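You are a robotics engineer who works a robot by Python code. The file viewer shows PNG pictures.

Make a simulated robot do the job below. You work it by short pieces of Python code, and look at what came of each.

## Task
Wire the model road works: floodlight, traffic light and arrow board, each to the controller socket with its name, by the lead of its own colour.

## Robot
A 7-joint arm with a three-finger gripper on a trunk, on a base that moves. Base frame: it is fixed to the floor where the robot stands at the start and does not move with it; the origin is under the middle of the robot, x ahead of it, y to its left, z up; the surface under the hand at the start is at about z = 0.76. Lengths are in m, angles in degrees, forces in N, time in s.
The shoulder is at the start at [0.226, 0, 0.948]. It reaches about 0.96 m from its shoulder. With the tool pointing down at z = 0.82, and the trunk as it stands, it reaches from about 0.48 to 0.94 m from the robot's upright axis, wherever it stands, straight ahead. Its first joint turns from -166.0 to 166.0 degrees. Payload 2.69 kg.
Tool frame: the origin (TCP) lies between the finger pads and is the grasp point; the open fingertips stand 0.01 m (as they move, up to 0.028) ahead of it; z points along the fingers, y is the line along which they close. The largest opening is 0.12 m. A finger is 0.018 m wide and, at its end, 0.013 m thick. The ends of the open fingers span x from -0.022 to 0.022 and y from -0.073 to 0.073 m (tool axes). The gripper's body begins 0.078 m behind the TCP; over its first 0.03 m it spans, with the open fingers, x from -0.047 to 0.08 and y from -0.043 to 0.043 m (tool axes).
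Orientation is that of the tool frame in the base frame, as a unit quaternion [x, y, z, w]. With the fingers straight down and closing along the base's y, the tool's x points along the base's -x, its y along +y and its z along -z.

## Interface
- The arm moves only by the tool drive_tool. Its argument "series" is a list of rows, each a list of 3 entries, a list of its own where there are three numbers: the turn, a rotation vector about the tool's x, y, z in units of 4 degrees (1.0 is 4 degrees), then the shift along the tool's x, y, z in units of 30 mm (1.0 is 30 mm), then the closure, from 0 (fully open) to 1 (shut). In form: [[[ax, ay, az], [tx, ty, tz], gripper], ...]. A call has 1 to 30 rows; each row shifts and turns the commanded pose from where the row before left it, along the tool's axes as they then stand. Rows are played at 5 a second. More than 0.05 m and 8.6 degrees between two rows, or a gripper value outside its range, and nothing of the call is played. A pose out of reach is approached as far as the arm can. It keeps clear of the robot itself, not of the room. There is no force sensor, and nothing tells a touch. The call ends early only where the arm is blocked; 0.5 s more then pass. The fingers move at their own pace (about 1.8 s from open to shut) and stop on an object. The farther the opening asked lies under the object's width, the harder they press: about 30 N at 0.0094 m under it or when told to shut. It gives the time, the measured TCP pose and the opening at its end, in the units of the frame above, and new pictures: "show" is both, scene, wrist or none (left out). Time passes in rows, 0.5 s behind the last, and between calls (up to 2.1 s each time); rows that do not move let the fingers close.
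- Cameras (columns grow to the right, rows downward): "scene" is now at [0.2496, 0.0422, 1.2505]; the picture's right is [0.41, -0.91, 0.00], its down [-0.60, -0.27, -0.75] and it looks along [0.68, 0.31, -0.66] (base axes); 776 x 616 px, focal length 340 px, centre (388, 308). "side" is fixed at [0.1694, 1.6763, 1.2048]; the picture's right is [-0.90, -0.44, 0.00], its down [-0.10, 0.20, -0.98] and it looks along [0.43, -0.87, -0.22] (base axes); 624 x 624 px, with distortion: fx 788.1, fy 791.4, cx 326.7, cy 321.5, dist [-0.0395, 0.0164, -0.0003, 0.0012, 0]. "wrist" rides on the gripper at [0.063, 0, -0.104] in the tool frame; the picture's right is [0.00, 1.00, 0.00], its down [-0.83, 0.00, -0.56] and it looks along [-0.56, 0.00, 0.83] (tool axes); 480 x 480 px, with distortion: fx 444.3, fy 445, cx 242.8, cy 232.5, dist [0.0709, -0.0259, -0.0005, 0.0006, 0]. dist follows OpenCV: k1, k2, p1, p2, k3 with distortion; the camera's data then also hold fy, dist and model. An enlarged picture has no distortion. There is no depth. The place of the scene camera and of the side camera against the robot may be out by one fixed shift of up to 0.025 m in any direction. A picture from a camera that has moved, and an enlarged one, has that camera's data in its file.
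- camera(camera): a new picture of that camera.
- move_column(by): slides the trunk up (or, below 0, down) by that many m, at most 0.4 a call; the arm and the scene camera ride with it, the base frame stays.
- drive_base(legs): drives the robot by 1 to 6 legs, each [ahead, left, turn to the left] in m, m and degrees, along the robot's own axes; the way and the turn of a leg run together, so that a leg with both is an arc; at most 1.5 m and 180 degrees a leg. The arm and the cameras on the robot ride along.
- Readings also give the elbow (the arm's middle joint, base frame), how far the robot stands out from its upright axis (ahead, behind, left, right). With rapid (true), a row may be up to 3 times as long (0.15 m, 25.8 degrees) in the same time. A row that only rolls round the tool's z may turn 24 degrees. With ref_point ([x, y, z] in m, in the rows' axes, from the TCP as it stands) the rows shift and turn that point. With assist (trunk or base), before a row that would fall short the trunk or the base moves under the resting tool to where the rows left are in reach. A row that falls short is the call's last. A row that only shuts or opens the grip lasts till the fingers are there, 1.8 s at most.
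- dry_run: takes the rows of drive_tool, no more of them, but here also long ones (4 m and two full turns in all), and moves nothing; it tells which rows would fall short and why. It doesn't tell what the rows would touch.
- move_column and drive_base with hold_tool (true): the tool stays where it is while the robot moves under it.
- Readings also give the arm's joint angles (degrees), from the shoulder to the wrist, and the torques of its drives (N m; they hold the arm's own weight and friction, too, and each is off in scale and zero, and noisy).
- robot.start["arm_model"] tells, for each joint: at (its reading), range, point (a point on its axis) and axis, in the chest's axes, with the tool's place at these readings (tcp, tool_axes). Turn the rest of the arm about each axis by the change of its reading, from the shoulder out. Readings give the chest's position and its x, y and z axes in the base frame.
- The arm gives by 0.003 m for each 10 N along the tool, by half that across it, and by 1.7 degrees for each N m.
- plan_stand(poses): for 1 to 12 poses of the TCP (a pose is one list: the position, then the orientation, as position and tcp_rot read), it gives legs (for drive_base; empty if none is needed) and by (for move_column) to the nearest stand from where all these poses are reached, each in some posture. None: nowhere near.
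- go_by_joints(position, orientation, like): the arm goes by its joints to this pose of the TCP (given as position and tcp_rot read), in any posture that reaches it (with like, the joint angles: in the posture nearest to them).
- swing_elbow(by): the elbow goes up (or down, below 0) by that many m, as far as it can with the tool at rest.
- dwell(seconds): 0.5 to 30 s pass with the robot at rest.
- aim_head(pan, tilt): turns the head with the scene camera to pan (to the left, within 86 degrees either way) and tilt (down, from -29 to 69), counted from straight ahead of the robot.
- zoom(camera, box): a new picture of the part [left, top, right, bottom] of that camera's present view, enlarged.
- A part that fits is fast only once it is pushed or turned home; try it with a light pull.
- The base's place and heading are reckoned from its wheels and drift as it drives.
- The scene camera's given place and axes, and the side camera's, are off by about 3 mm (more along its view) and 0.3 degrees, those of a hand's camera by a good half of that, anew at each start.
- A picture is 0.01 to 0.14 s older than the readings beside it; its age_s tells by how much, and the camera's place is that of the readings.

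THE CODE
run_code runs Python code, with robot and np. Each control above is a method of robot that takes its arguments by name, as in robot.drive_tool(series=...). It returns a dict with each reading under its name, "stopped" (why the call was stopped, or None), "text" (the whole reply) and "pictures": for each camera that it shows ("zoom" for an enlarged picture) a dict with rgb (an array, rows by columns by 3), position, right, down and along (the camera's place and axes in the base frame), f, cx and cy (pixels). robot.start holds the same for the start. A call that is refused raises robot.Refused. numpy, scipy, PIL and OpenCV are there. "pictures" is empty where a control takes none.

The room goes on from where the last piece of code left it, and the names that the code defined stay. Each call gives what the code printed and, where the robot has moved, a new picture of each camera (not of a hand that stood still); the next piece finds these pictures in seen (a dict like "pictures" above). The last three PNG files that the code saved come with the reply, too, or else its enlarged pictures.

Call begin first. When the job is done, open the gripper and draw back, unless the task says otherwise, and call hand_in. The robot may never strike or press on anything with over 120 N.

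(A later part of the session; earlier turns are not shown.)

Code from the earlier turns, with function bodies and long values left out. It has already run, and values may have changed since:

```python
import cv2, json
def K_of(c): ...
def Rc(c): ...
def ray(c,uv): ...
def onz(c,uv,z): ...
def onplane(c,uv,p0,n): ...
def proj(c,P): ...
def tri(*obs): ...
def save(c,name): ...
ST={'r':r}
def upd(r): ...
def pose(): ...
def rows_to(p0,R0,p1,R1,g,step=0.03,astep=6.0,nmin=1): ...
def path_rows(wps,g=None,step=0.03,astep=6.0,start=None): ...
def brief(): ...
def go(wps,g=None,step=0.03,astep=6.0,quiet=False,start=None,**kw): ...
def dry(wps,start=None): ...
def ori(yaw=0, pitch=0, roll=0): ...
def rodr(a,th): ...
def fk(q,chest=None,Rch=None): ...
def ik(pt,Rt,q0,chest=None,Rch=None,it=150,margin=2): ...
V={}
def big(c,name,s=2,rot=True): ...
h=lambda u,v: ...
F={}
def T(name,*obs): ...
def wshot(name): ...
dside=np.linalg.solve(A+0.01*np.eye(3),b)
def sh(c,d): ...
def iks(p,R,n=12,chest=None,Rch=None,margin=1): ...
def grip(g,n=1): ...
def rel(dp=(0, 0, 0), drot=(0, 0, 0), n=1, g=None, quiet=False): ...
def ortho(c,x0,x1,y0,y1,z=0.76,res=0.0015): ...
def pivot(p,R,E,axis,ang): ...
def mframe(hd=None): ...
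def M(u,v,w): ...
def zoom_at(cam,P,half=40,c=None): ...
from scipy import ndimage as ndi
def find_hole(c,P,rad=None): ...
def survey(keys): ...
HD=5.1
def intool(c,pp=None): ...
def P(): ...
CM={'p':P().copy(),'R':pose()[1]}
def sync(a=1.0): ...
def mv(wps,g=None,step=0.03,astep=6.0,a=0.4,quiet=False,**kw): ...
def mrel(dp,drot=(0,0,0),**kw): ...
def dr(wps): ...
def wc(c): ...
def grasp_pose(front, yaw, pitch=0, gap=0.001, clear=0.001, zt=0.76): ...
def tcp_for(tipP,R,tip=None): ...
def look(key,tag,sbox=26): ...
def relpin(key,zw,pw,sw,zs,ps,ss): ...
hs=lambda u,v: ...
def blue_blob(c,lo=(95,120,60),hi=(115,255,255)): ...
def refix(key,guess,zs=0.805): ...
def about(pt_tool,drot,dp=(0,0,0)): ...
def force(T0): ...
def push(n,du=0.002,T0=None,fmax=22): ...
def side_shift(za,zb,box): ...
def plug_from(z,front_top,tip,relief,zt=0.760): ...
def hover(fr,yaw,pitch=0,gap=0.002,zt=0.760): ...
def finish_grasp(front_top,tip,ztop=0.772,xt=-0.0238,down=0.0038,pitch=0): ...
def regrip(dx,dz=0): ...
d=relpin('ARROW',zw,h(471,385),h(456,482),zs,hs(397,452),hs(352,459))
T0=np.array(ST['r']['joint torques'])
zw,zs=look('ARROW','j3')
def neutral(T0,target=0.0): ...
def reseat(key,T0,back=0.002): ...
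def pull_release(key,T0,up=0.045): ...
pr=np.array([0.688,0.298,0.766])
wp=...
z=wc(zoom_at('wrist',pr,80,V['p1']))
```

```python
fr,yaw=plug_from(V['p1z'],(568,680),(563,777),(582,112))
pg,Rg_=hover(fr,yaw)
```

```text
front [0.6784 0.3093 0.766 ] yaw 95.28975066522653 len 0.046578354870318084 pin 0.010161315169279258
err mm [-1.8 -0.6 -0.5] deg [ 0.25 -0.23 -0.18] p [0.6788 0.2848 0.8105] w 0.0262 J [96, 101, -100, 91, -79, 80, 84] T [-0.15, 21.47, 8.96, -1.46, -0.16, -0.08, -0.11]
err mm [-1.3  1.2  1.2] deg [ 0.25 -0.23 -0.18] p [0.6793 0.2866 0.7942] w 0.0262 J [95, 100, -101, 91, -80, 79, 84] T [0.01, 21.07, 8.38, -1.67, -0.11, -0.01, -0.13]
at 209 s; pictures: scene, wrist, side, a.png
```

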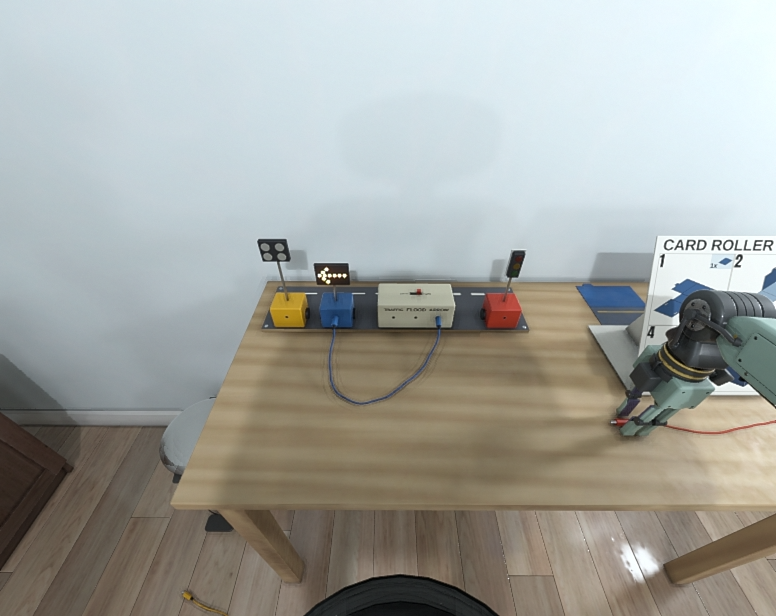

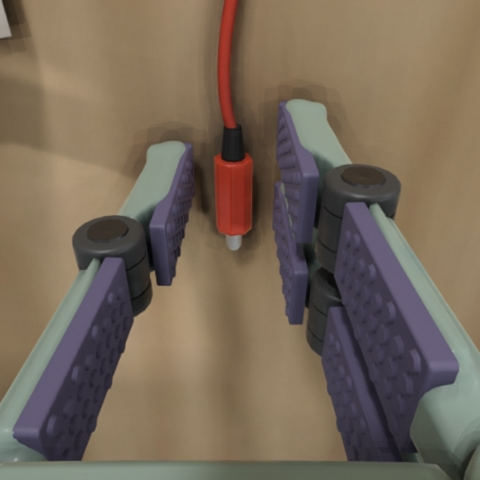

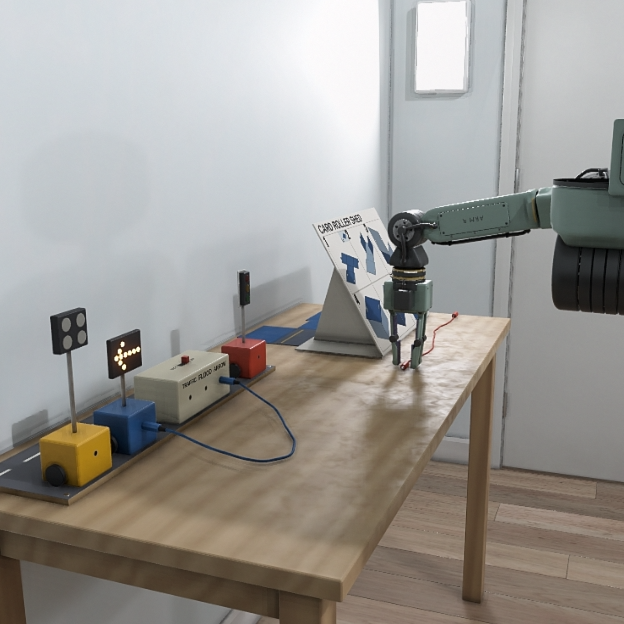

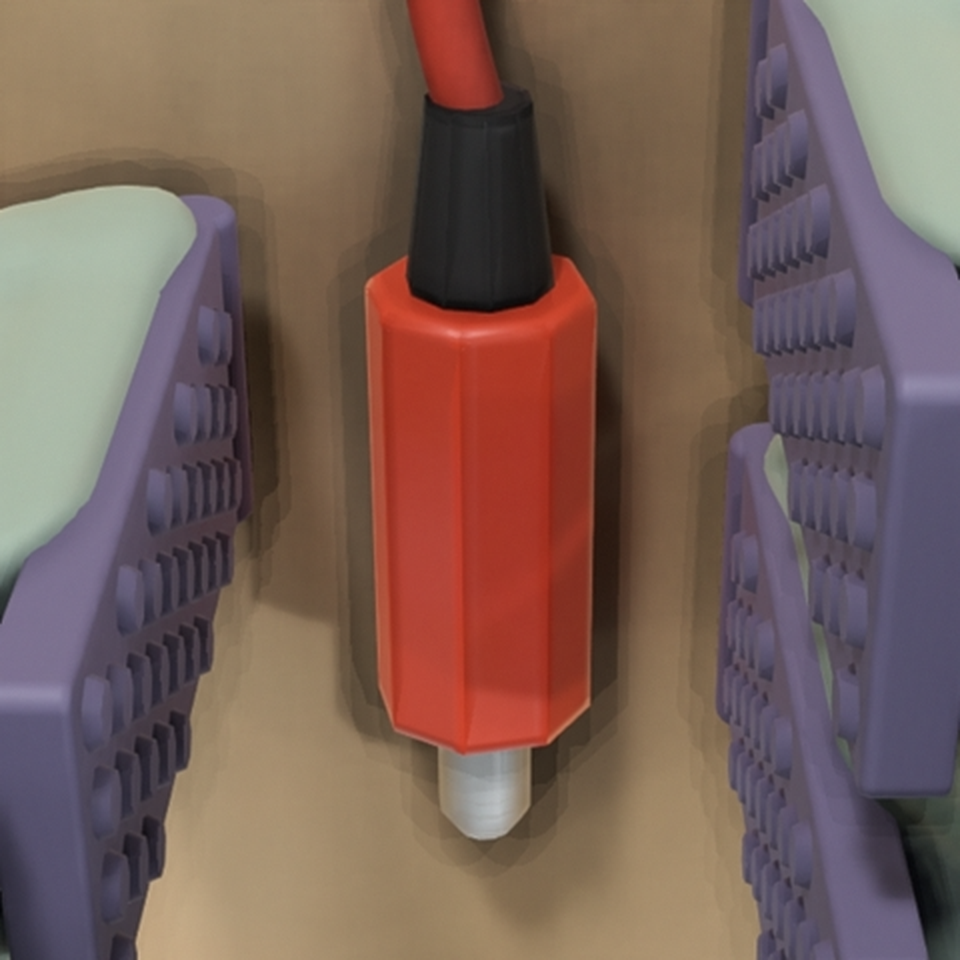

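```python
def body_front(col):
    z=robot.zoom(camera='wrist',box=[153,110,313,270])['pictures']['zoom'];V['gz']=(z,pose())
    hsv=cv2.cvtColor(z['rgb'],cv2.COLOR_RGB2HSV).astype(int);H_,S_=hsv[...,0],hsv[...,1]
    m={'red':((H_<8)|(H_>172))&(S_>130),'yellow':(H_>16)&(H_<32)&(S_>165),'blue':(H_>98)&(H_<112)&(S_>120)}[col]
    m=ndi.binary_opening(m,iterations=2);lab,n=ndi.label(m)
    if n==0: return None
    sz=ndi.sum(m,lab,range(1,n+1));mm=lab==(1+np.argmax(sz));ys,xs=np.nonzero(mm)
    vb=ys.max();xc=xs[(ys>vb-70)&(ys<vb-40)].mean()
    return 2*xc+0.5,2*vb+1
def set_depth_close(col,down=0.004,vt=832):
    if down: mrel([0,0,-down],step=0.002,a=0.2)
    for i in range(4):
        u,v=body_front(col);dx=(vt-v)/14.5e3;dy=(u-485)/18e3;print('front px',round(u),v,'dx',round(dx*1000,1),'dy',round(dy*1000,1))
        if abs(dx)<0.0005 and abs(dy)<0.0015: break
        R=CM['R'];e=R.apply([1,0,0]);e[2]=0;e/=np.linalg.norm(e)
        mrel(e*np.clip(dx,-0.004,0.004)+R.apply([0,np.clip(dy,-0.003,0.003),0]),step=0.002,a=0,quiet=True)
    grip(0.86);grip(1.0);print('width',ST['r']['gripper_width'],body_front(col),P())
    big(V['gz'][0],'a.png')
set_depth_close('red',0.0042)
```

```text
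err mm [ 0.1 -0.8  0.4] deg [ 0.15  0.02 -0.11] p [0.6802 0.2851 0.7897] w 0.0262 J [95, 100, -102, 91, -80, 78, 84] T [0.25, 21.05, 8.62, -1.44, -0.08, -0.06, -0.11]
front px 464 807 dx 1.7 dy -1.2
front px 492 823 dx 0.6 dy 0.4
front px 492 837 dx -0.3 dy 0.4
width 0.0123 (np.float64(489.3005284015852), np.int64(837)) [0.6811 0.2834 0.789 ]
at 212 s; pictures: scene, wrist, side, a.png
```

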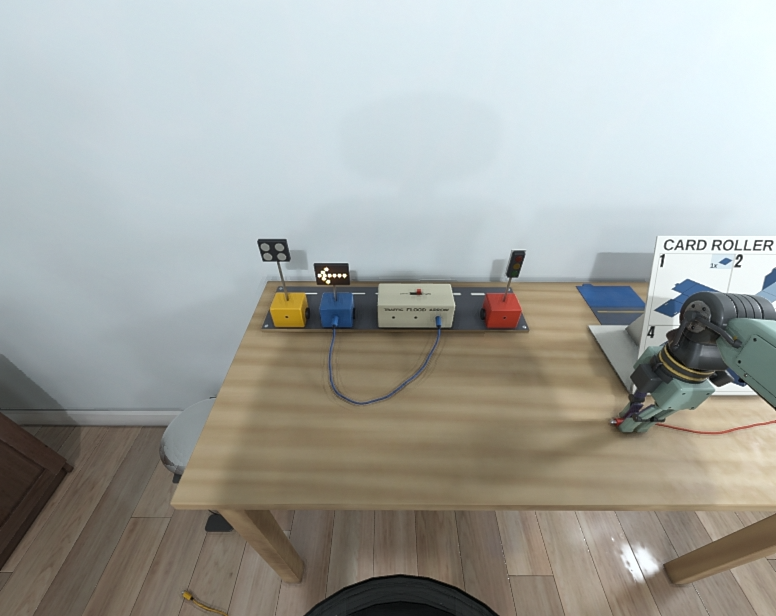

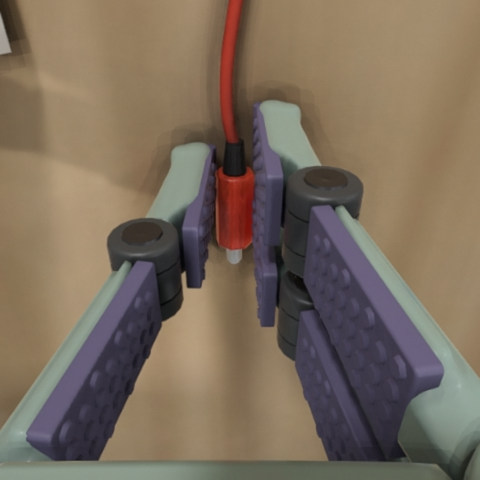

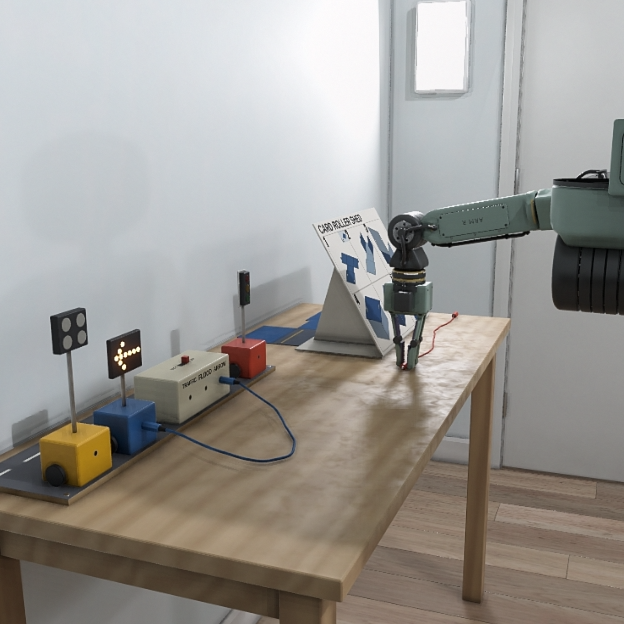

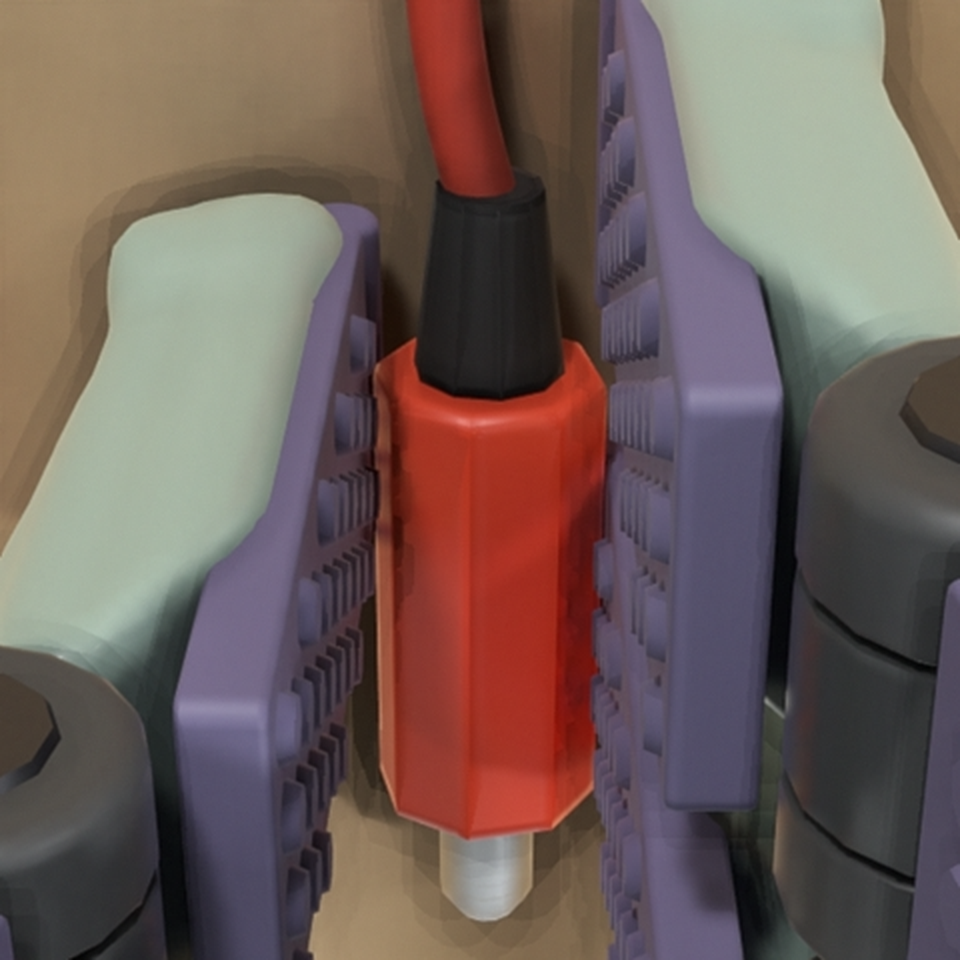

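```python
mrel([0,0,0.04],step=0.015)
wp=[([0.69,0.42,0.95],ori(96,0)),([0.70,0.54,1.10],ori(100,0))]
if dr(wp): mv(wp,step=0.015,astep=5)
wp=[([0.70,0.54,1.11],ori(180,0)),([0.70,0.54,1.11],ori(270,0)),([0.70,0.56,1.11],ori(HD,5))]
if dr(wp): mv(wp,step=0.015,astep=7)
```

```text
err mm [ 1.8  1.4 -0.9] deg [ 0.12  0.02 -0.09] p [0.6829 0.2849 0.8285] w 0.0123 J [95, 102, -98, 90, -78, 82, 84] T [-0.31, 20.61, 8.56, -1.89, 0.06, 0.15, -0.25]
every row is in reach
err mm [-2.7  0.6 -1.6] deg [-0.09  0.07 -0.02] p [0.6973 0.5406 1.0984] w 0.0123 J [80, 114, -65, 98, -61, 109, 114] T [0.21, 15.65, 7.21, -3.37, 0.02, 0.01, -0.1]
every row is in reach
err mm [ 0.8  0.8 -2.5] deg [-0.22  0.06 -0.06] p [0.7008 0.5608 1.1075] w 0.0123 J [78, 110, -59, 101, -65, 110, -145] T [0.53, 15.95, 7.34, -2.88, -0.18, -0.19, -0.12]
at 228 s; pictures: scene, wrist, side
```

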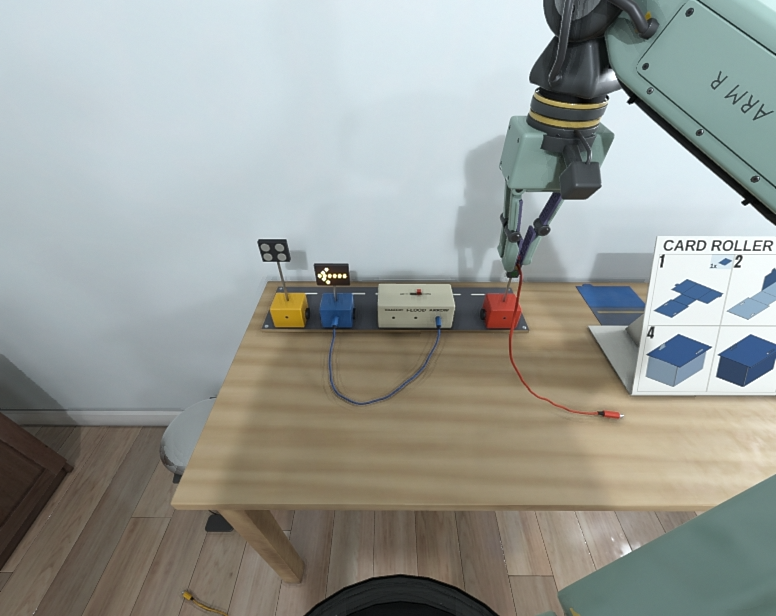

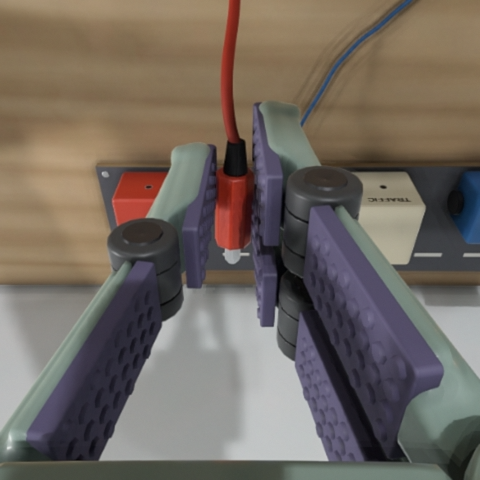

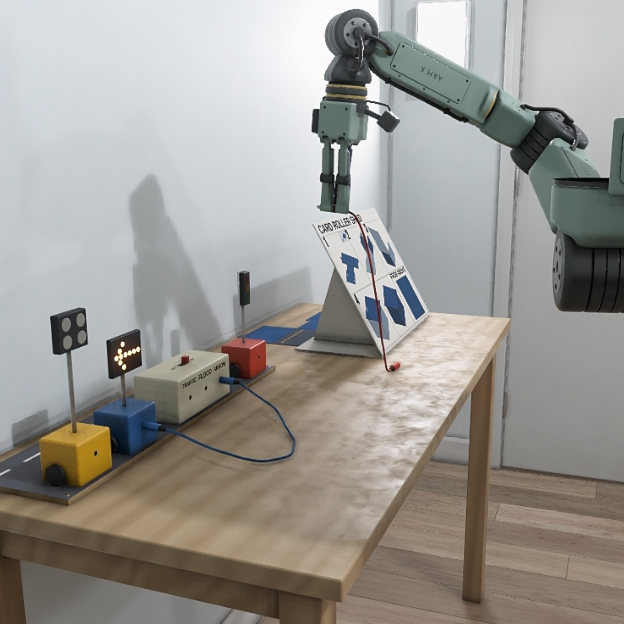

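```python
Rin=ori(HD,2.0)
TIP=np.array([-0.0335,-0.001,0.0215])
T_0=F['ARROW']+M(0,0.1,0)
wp=[([0.73,0.68,1.04],ori(15,5)),([0.76,0.77,0.93],ori(20,3)),([0.79,0.74,0.85],ori(12,2)),(tcp_for(T_0+M(-0.035,0,0.0),Rin),Rin)]
if dr(wp): mv(wp,step=0.018,astep=5)
refix('TRAFFIC',T_0)
mv([(tcp_for(F['TRAFFIC']+M(-0.007,0,0),Rin),Rin)],step=0.008)
zw,zs=look('TRAFFIC','k1')
```

```text
every row is in reach
err mm [0.4 1.6 0.6] deg [0.01 0.17 0.29] p [0.8073 0.7233 0.8259] w 0.0123 J [51, 96, -92, 101, -86, 86, -130] T [0.72, 18.76, 8.83, -0.78, -0.1, -0.12, -0.21]
TRAFFIC (np.float64(247.33367857759364), np.float64(216.62610046607975)) [0.8731 0.727  0.805 ] shift [-2.7876  0.1379  0.    ]
err mm [ 0.5  1.3 -1.7] deg [0.13 0.17 0.29] p [0.8325 0.7256 0.8236] w 0.0123 J [48, 96, -92, 95, -86, 86, -133] T [0.82, 20.53, 9.17, -0.53, -0.16, -0.08, -0.13]
at 239 s; pictures: scene, wrist, side, a.png, b.png
```

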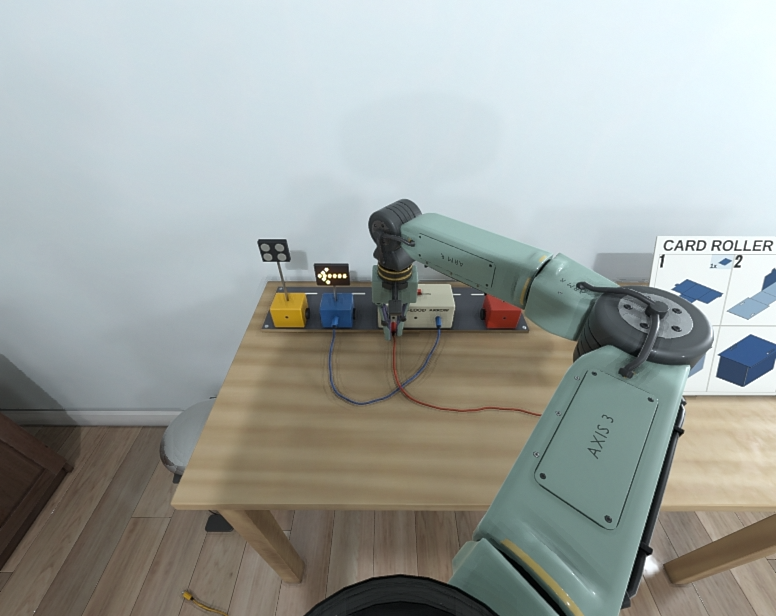

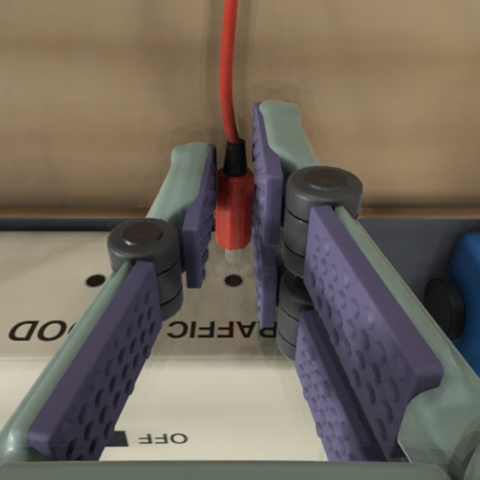

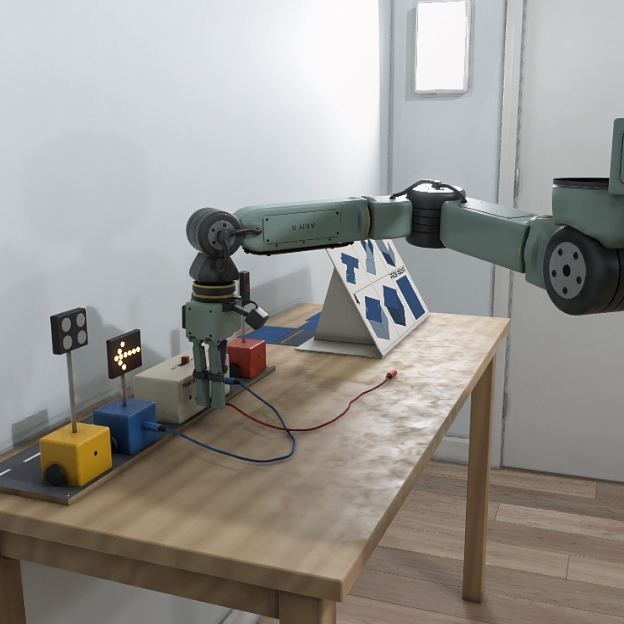

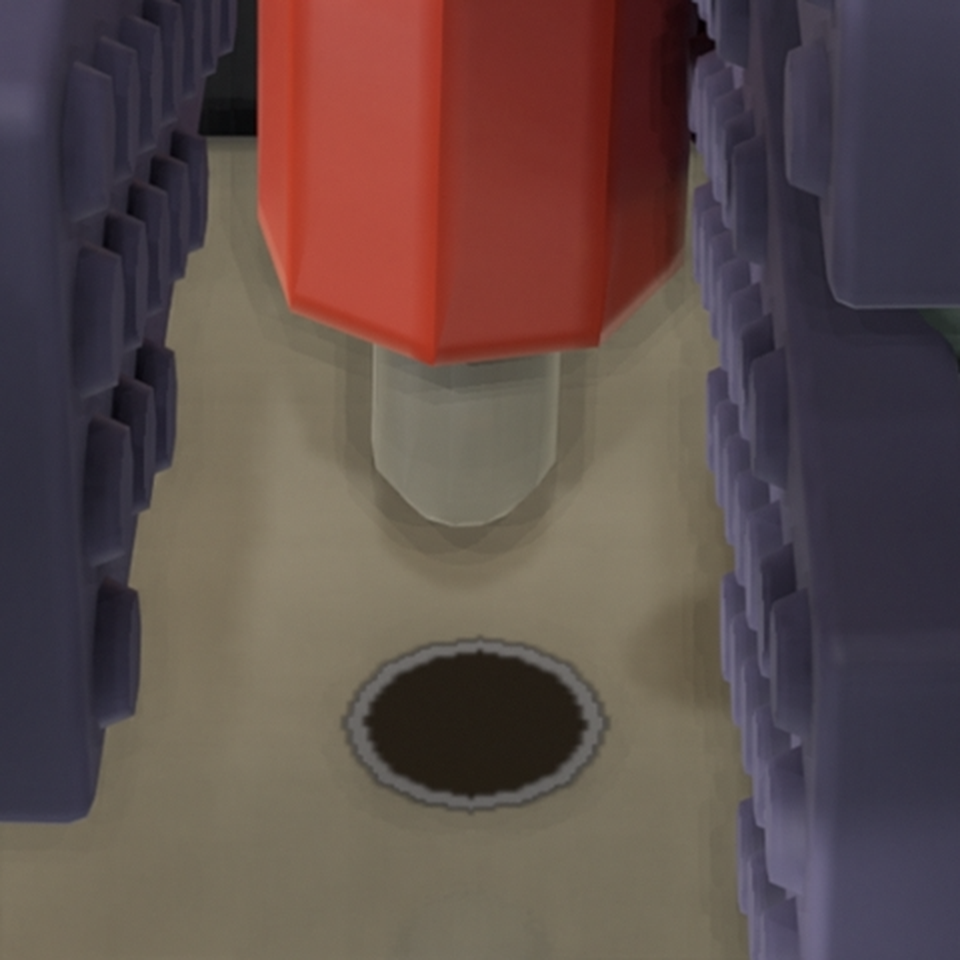

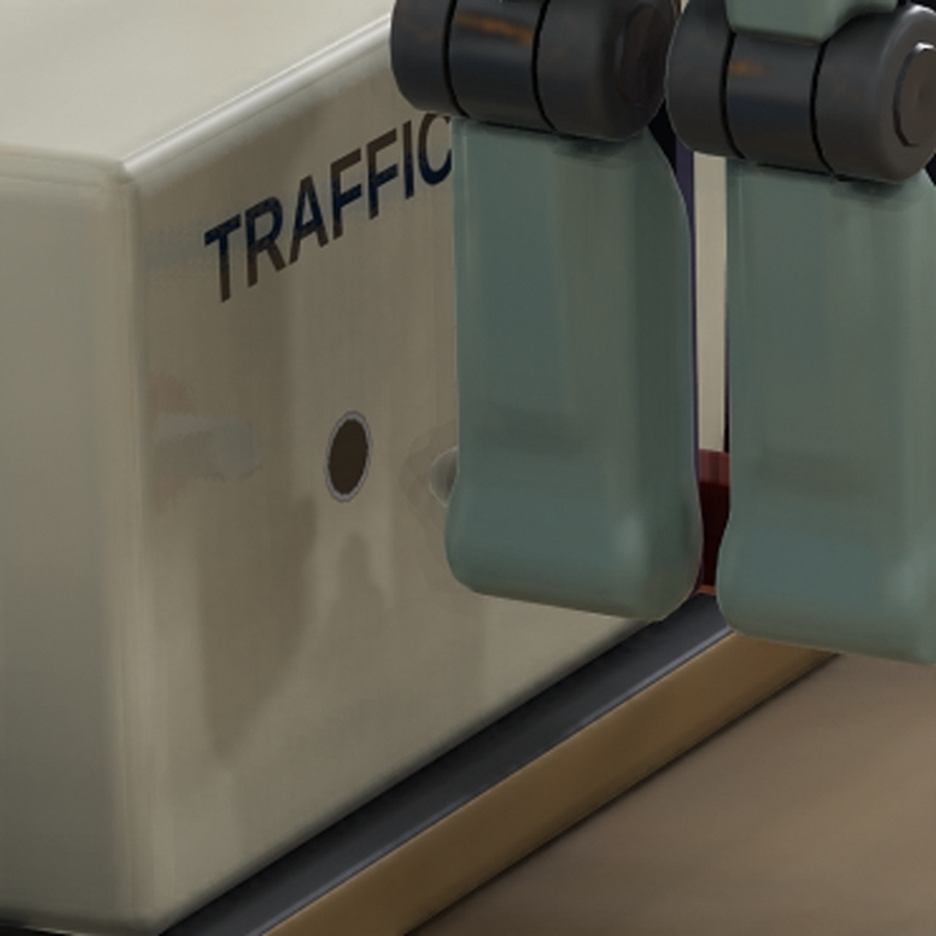

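```python
def tshift(za,zb,box,rad=200):
    a=cv2.cvtColor(za['rgb'],cv2.COLOR_RGB2GRAY).astype(np.float32);b=cv2.cvtColor(zb['rgb'],cv2.COLOR_RGB2GRAY).astype(np.float32)
    l,t,r_,bt=[int(round(x)) for x in box];res=cv2.matchTemplate(b,a[t:bt,l:r_],cv2.TM_CCOEFF_NORMED);_,mx,_,loc=cv2.minMaxLoc(res);return np.array([loc[0]-l,loc[1]-t]),round(mx,2)
def align(key,zw,zs,pw,sw,ps,ss,n=3,ut=-0.005):
    pw,sw,ps,ss=[np.array(x,float) for x in (h(*pw),h(*sw),hs(*ps),hs(*ss))]
    d=relpin(key,zw,pw,sw,zs,ps,ss)
    for i in range(n):
        mrel(M(ut-d[0] if i==0 else 0,-d[1],-d[2]),step=0.002,a=0,quiet=True)
        zw2,zs2=look(key,'tmp')
        s1,m1=tshift(zw,zw2,(sw[0]-72,sw[1]+8,sw[0]+72,min(sw[1]+50,479)))
        s2,m2=tshift(zs,zs2,(ps[0]+25,ps[1]-90,min(ps[0]+290,623),ps[1]+85))
        print('shifts',s1,m1,s2,m2)
        d=relpin(key,zw2,pw,sw+s1,zs2,ps+s2,ss)
        if abs(d[1])<0.0004 and abs(d[2])<0.0005: break
    return d
d=align('TRAFFIC',zw,zs,(465,434),(476,724),(459,478),(349,456))
```

```text
pin centre rel. socket u,v,w mm [-10.7135  -0.2934  -0.7905] res [0.02 0.02]
shifts [ -4 -79] 0.97 [-39 -13] 0.93
pin centre rel. socket u,v,w mm [-5.2022 -0.0391  0.3298] res [0.09 0.09]
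at 241 s; pictures: scene, wrist, side, a.png, b.png
```

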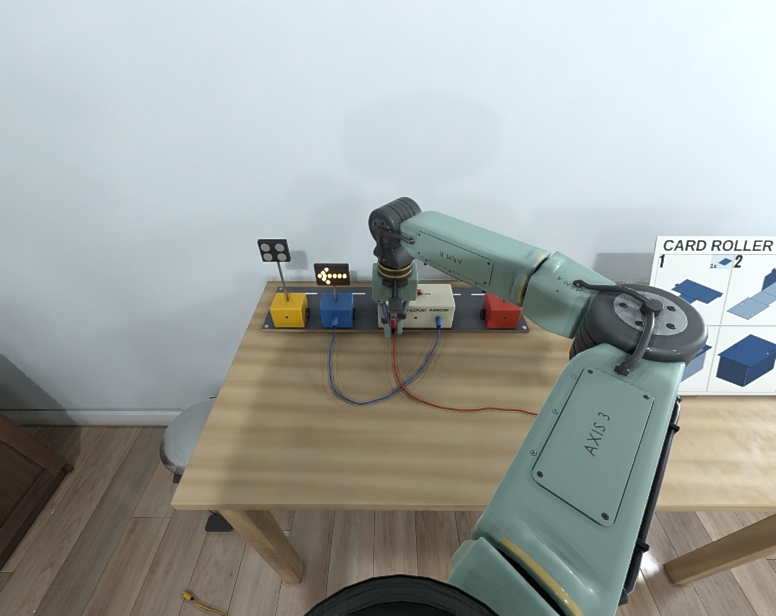

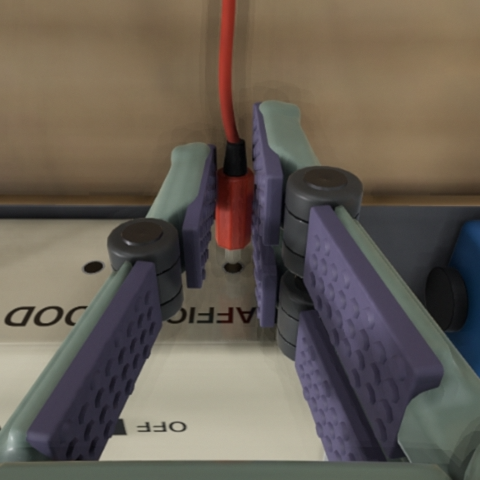

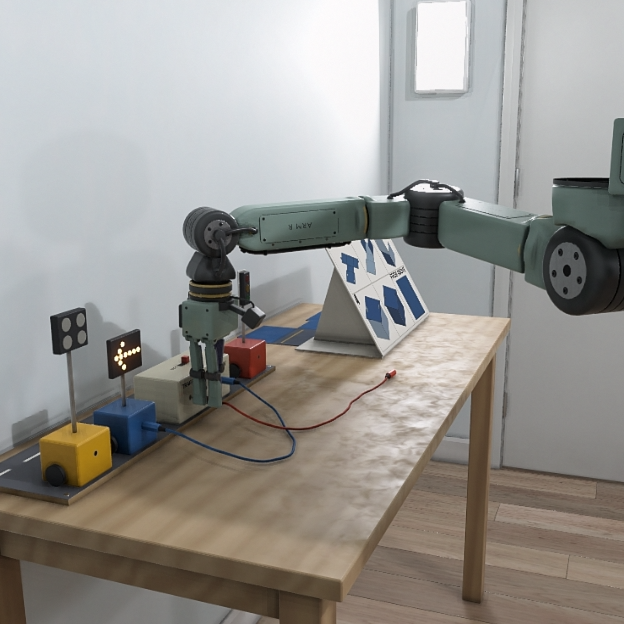

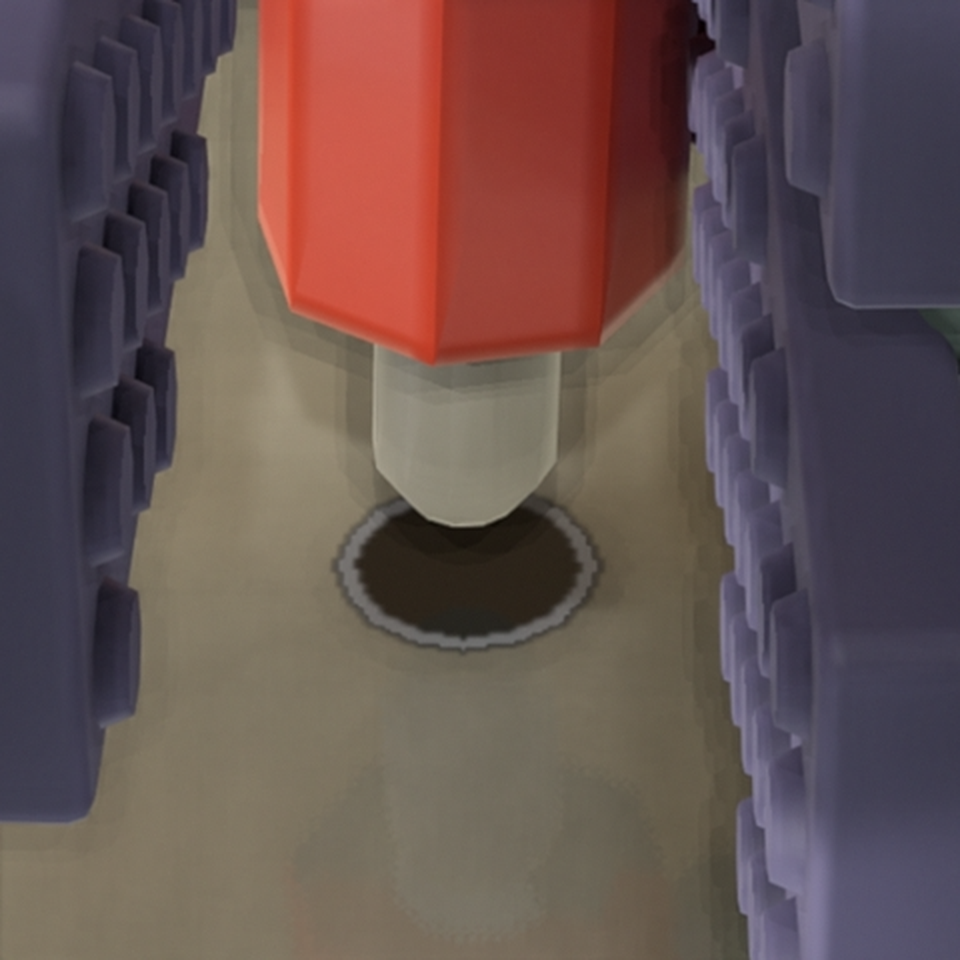

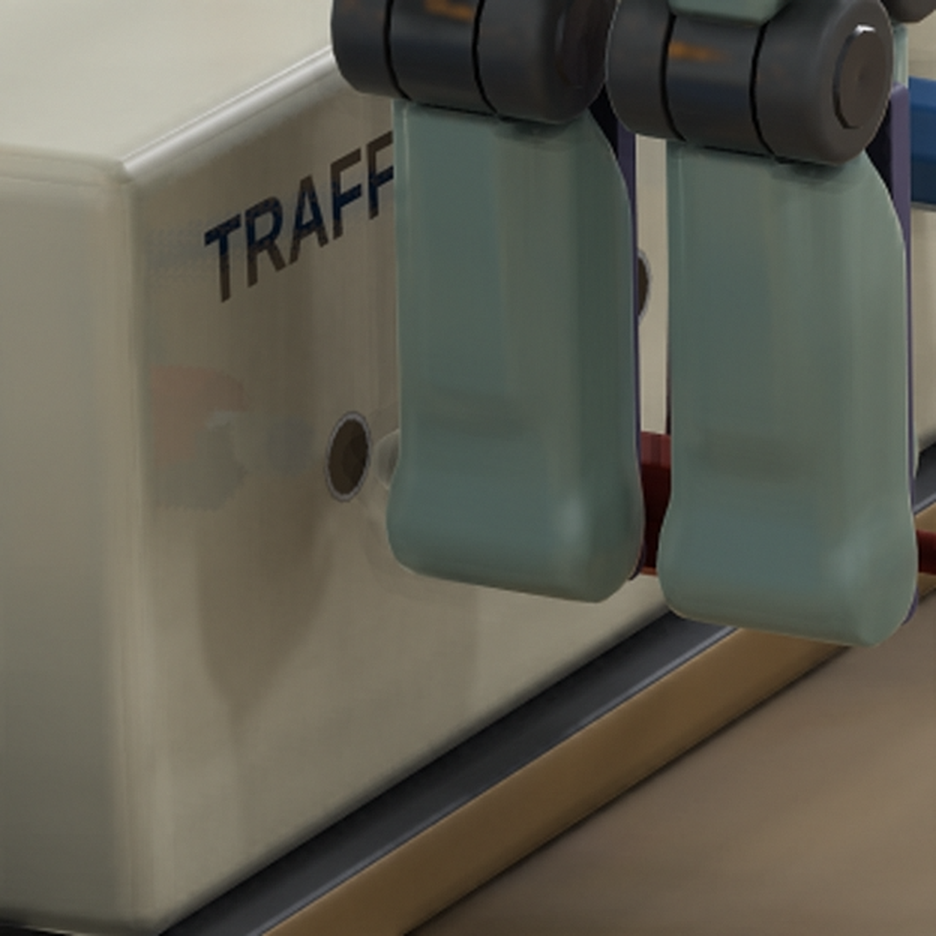

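```python
T0=np.array(ST['r']['joint torques'])
push(10,0.002,T0,fmax=14)
zw,zs=look('TRAFFIC','k3')
```

```text
0 lag uvw [-0.   0.  -0.1] F [ 0.1 -0.1  0. ] w 0.0123 rot [-0.   0.2  0.1]
1 lag uvw [-1.4 -0.1 -1.1] F [ 1.2 -0.4  0.8] w 0.0123 rot [0.1 0.2 0.1]
2 lag uvw [-1.7  0.3 -0.6] F [ 3.1 -0.3  0.2] w 0.0123 rot [0.1 0.2 0.1]
3 lag uvw [-2.9 -0.2  0.4] F [ 6.3 -0.  -0.1] w 0.0123 rot [-0.   0.2 -0.3]
4 lag uvw [-3.  -0.1  0.5] F [ 7.7 -1.2  0.2] w 0.0123 rot [ 0.1  0.3 -0.2]
5 lag uvw [-3.3  0.8  0.4] F [ 8.3 -1.1  0.2] w 0.0123 rot [ 0.1  0.4 -0.2]
6 lag uvw [-2.2 -0.8  0.8] F [ 8.  -0.9  0.4] w 0.0123 rot [ 0.1  0.4 -0.2]
7 lag uvw [-3.9 -0.6  0.3] F [12.4 -0.4 -3.4] w 0.0123 rot [ 0.1  0.6 -0.2]
8 lag uvw [-5.9 -0.6  0.3] F [13.4 -0.4  0.7] w 0.0123 rot [ 0.1  0.7 -0.2]
9 lag uvw [-7.6 -0.6  0.4] F [19.5  0.2 -2.8] w 0.0123 rot [ 0.   0.9 -0.2]
at 246 s; pictures: scene, wrist, side, a.png, b.png
```

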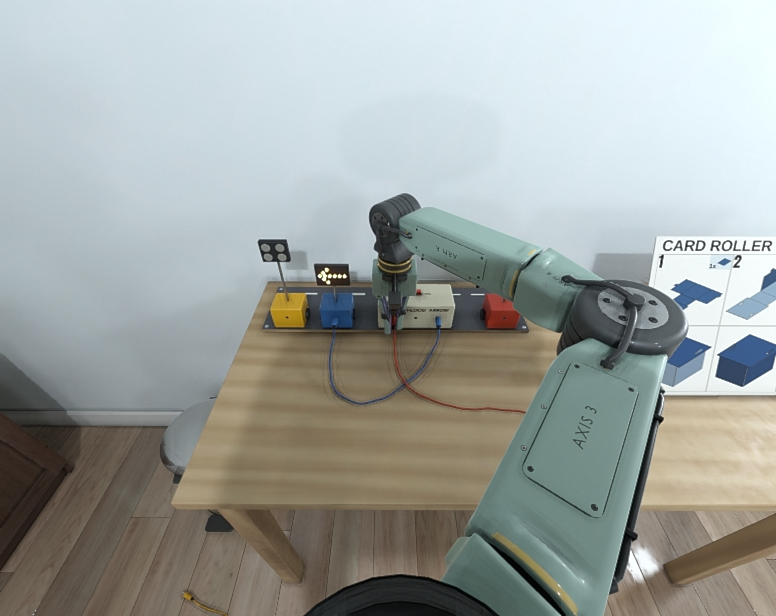

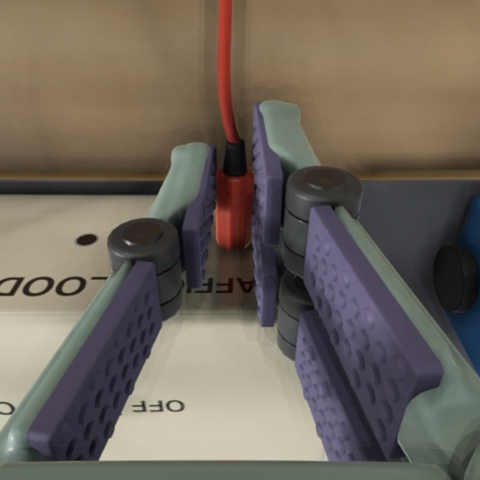

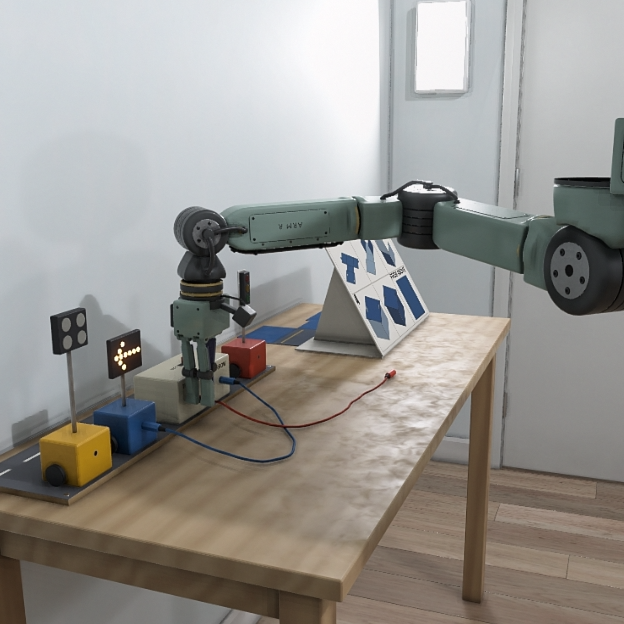

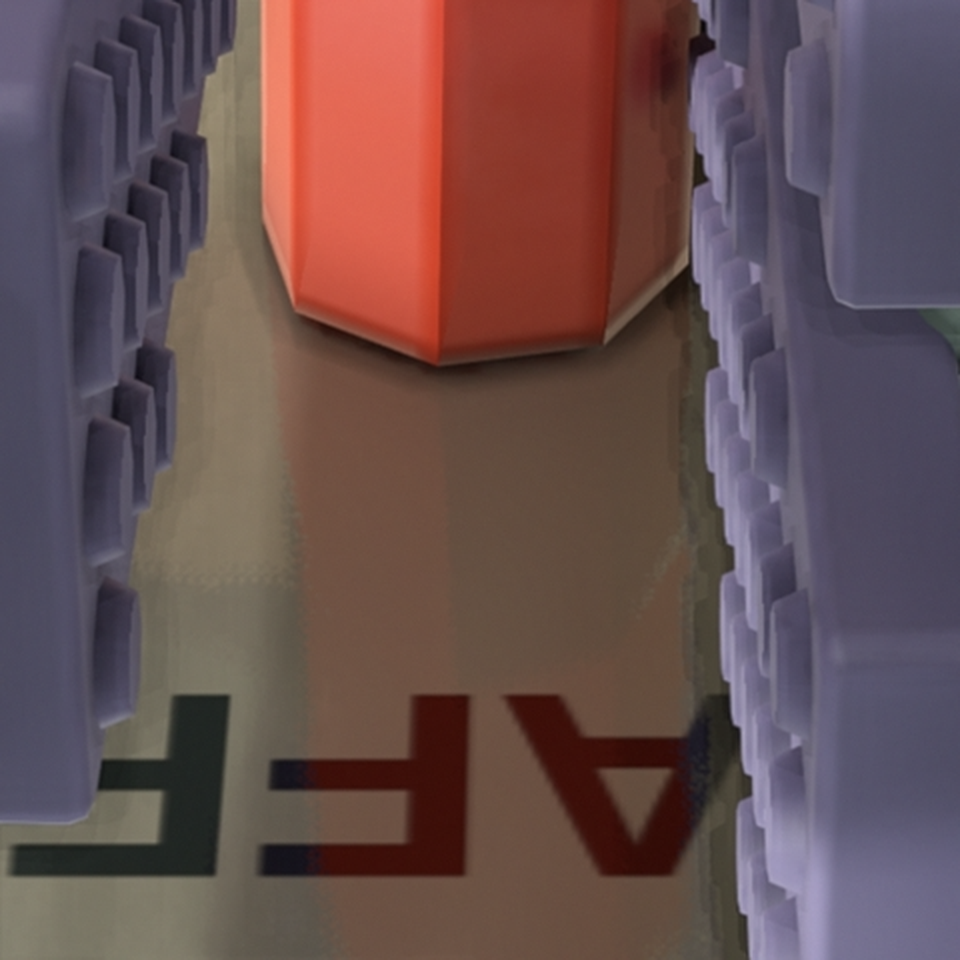

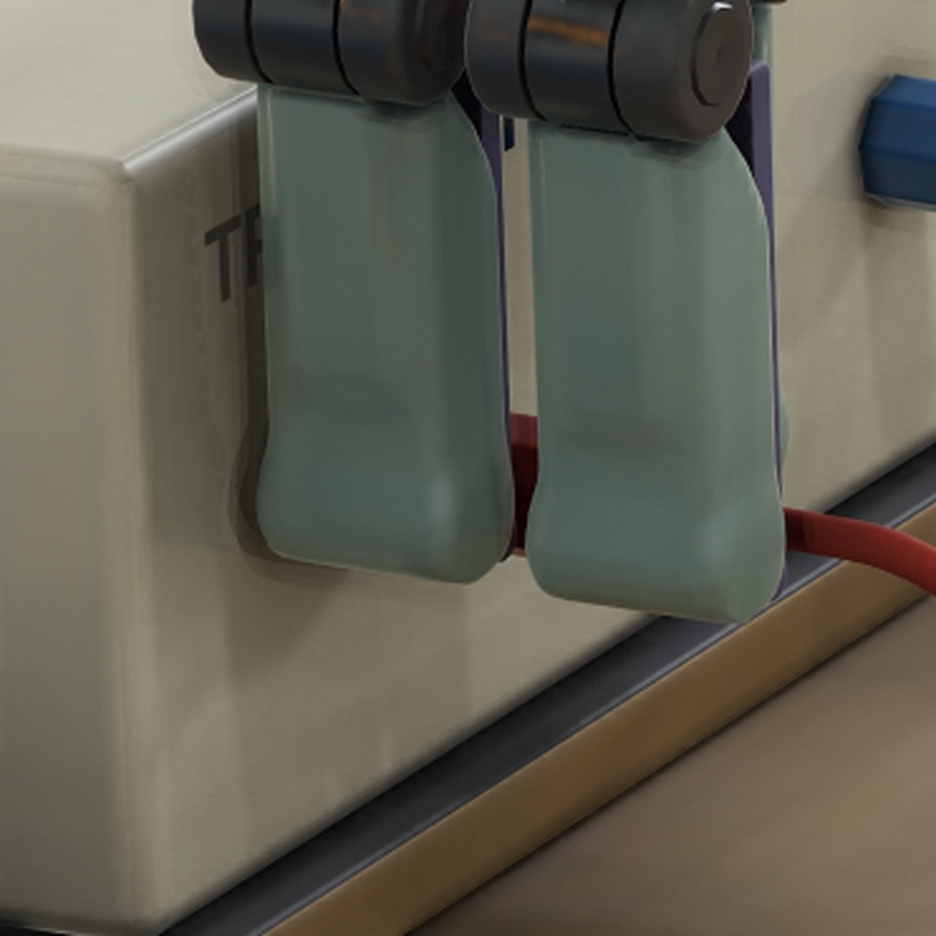

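```python
pull_release('TRAFFIC',T0)
zq=robot.zoom(camera='side',box=[360,345,420,405])['pictures']['zoom'];save(zq,'c.png')
```

```text
F [-5.  -0.9  2.4]
finger shift under pull, px (1, 4, 0.97)
F [ 1.8  0.1 -0.2]
err mm [-1.8  0.4 -0.3] deg [-0.02 -0.13 -0.29] p [0.8031 0.7231 0.8741] w 0.024 J [52, 99, -88, 100, -82, 89, -130] T [-0.12, 18.97, 9.13, -1.71, -0.01, 0.1, -0.16]
at 251 s; pictures: scene, wrist, side, b.png, a.png, c.png
```

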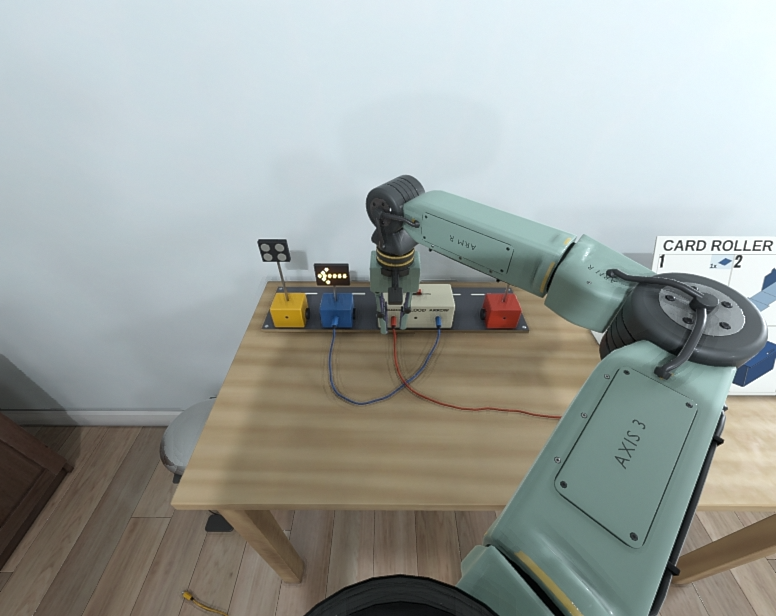

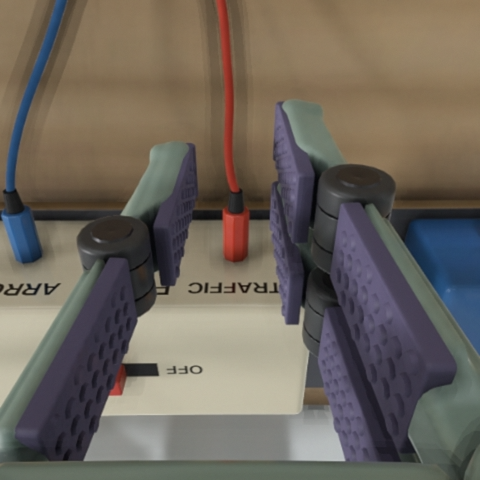

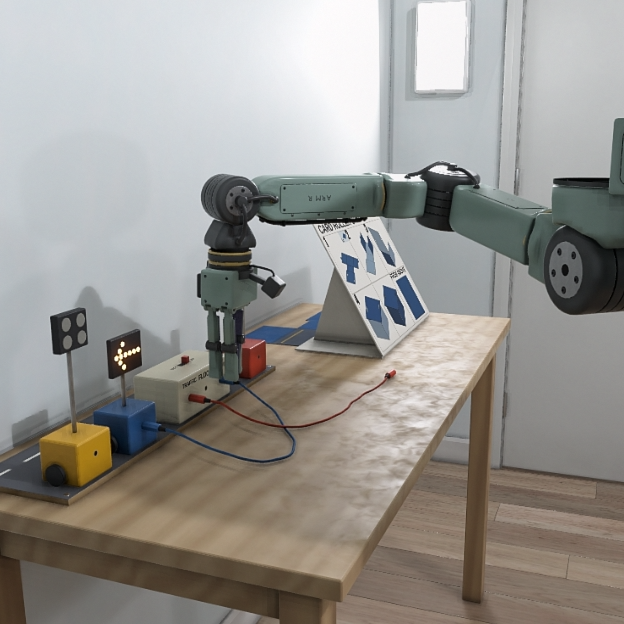

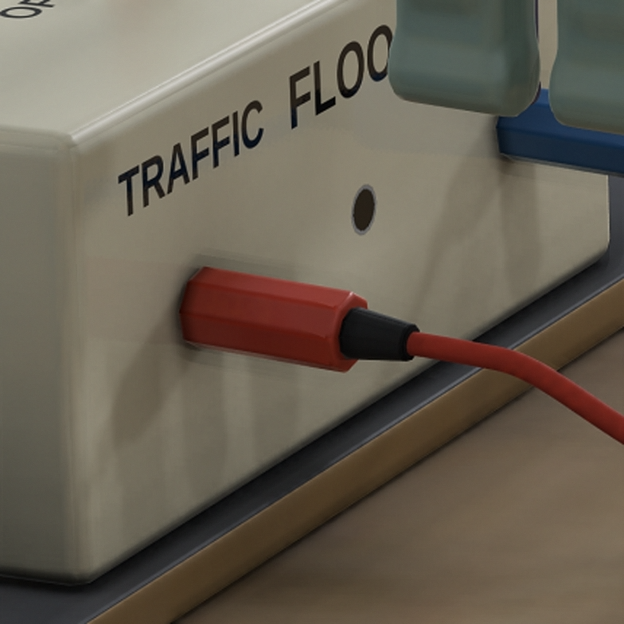

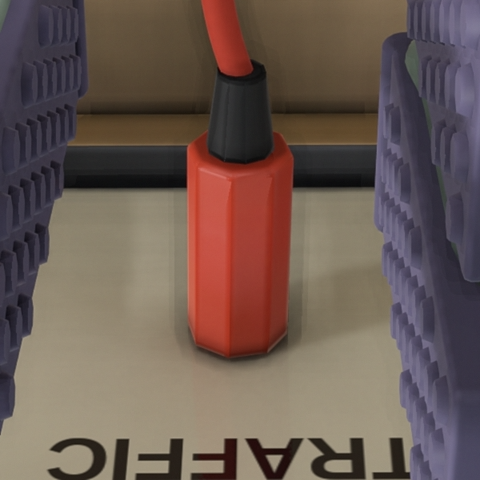

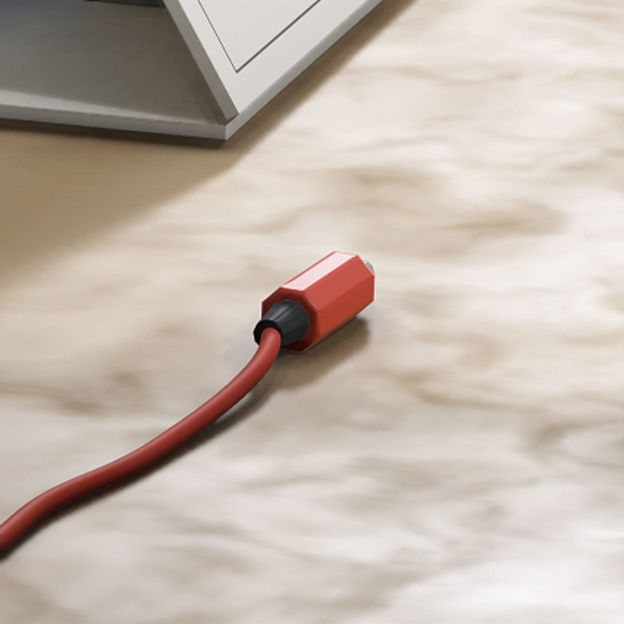

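```python
zq2=sh(zq,dside)
a=onz(zq2,(270,330),0.766);b=onz(zq2,(362,270),0.766);d=b-a;yaw=np.degrees(np.arctan2(d[1],d[0]));print(a,b,yaw)
pc_=(a+b)/2+[-0.005,0,0]
wp=[([0.76,0.58,0.90],ori(-40,0)),([pc_[0],pc_[1],0.85],ori(yaw,0))]
if dr(wp): mv(wp,g=0.7,astep=8)
wshot('p1');z=wc(zoom_at('wrist',pc_,80,V['p1']));V['p1z']=z
big(z,'a.png')
```

```text
[0.6957 0.372  0.766 ] [0.695  0.3294 0.766 ] -91.02752055885797
every row is in reach
err mm [-0.3 -0.7  0.6] deg [ 0.32 -0.   -0.11] p [0.6901 0.35   0.8506] w 0.0361 J [95, 100, -92, 99, -80, 87, -80] T [-0.13, 20.09, 8.9, -1.16, -0.08, -0.05, -0.1]
at 254 s; pictures: scene, wrist, side, a.png
```

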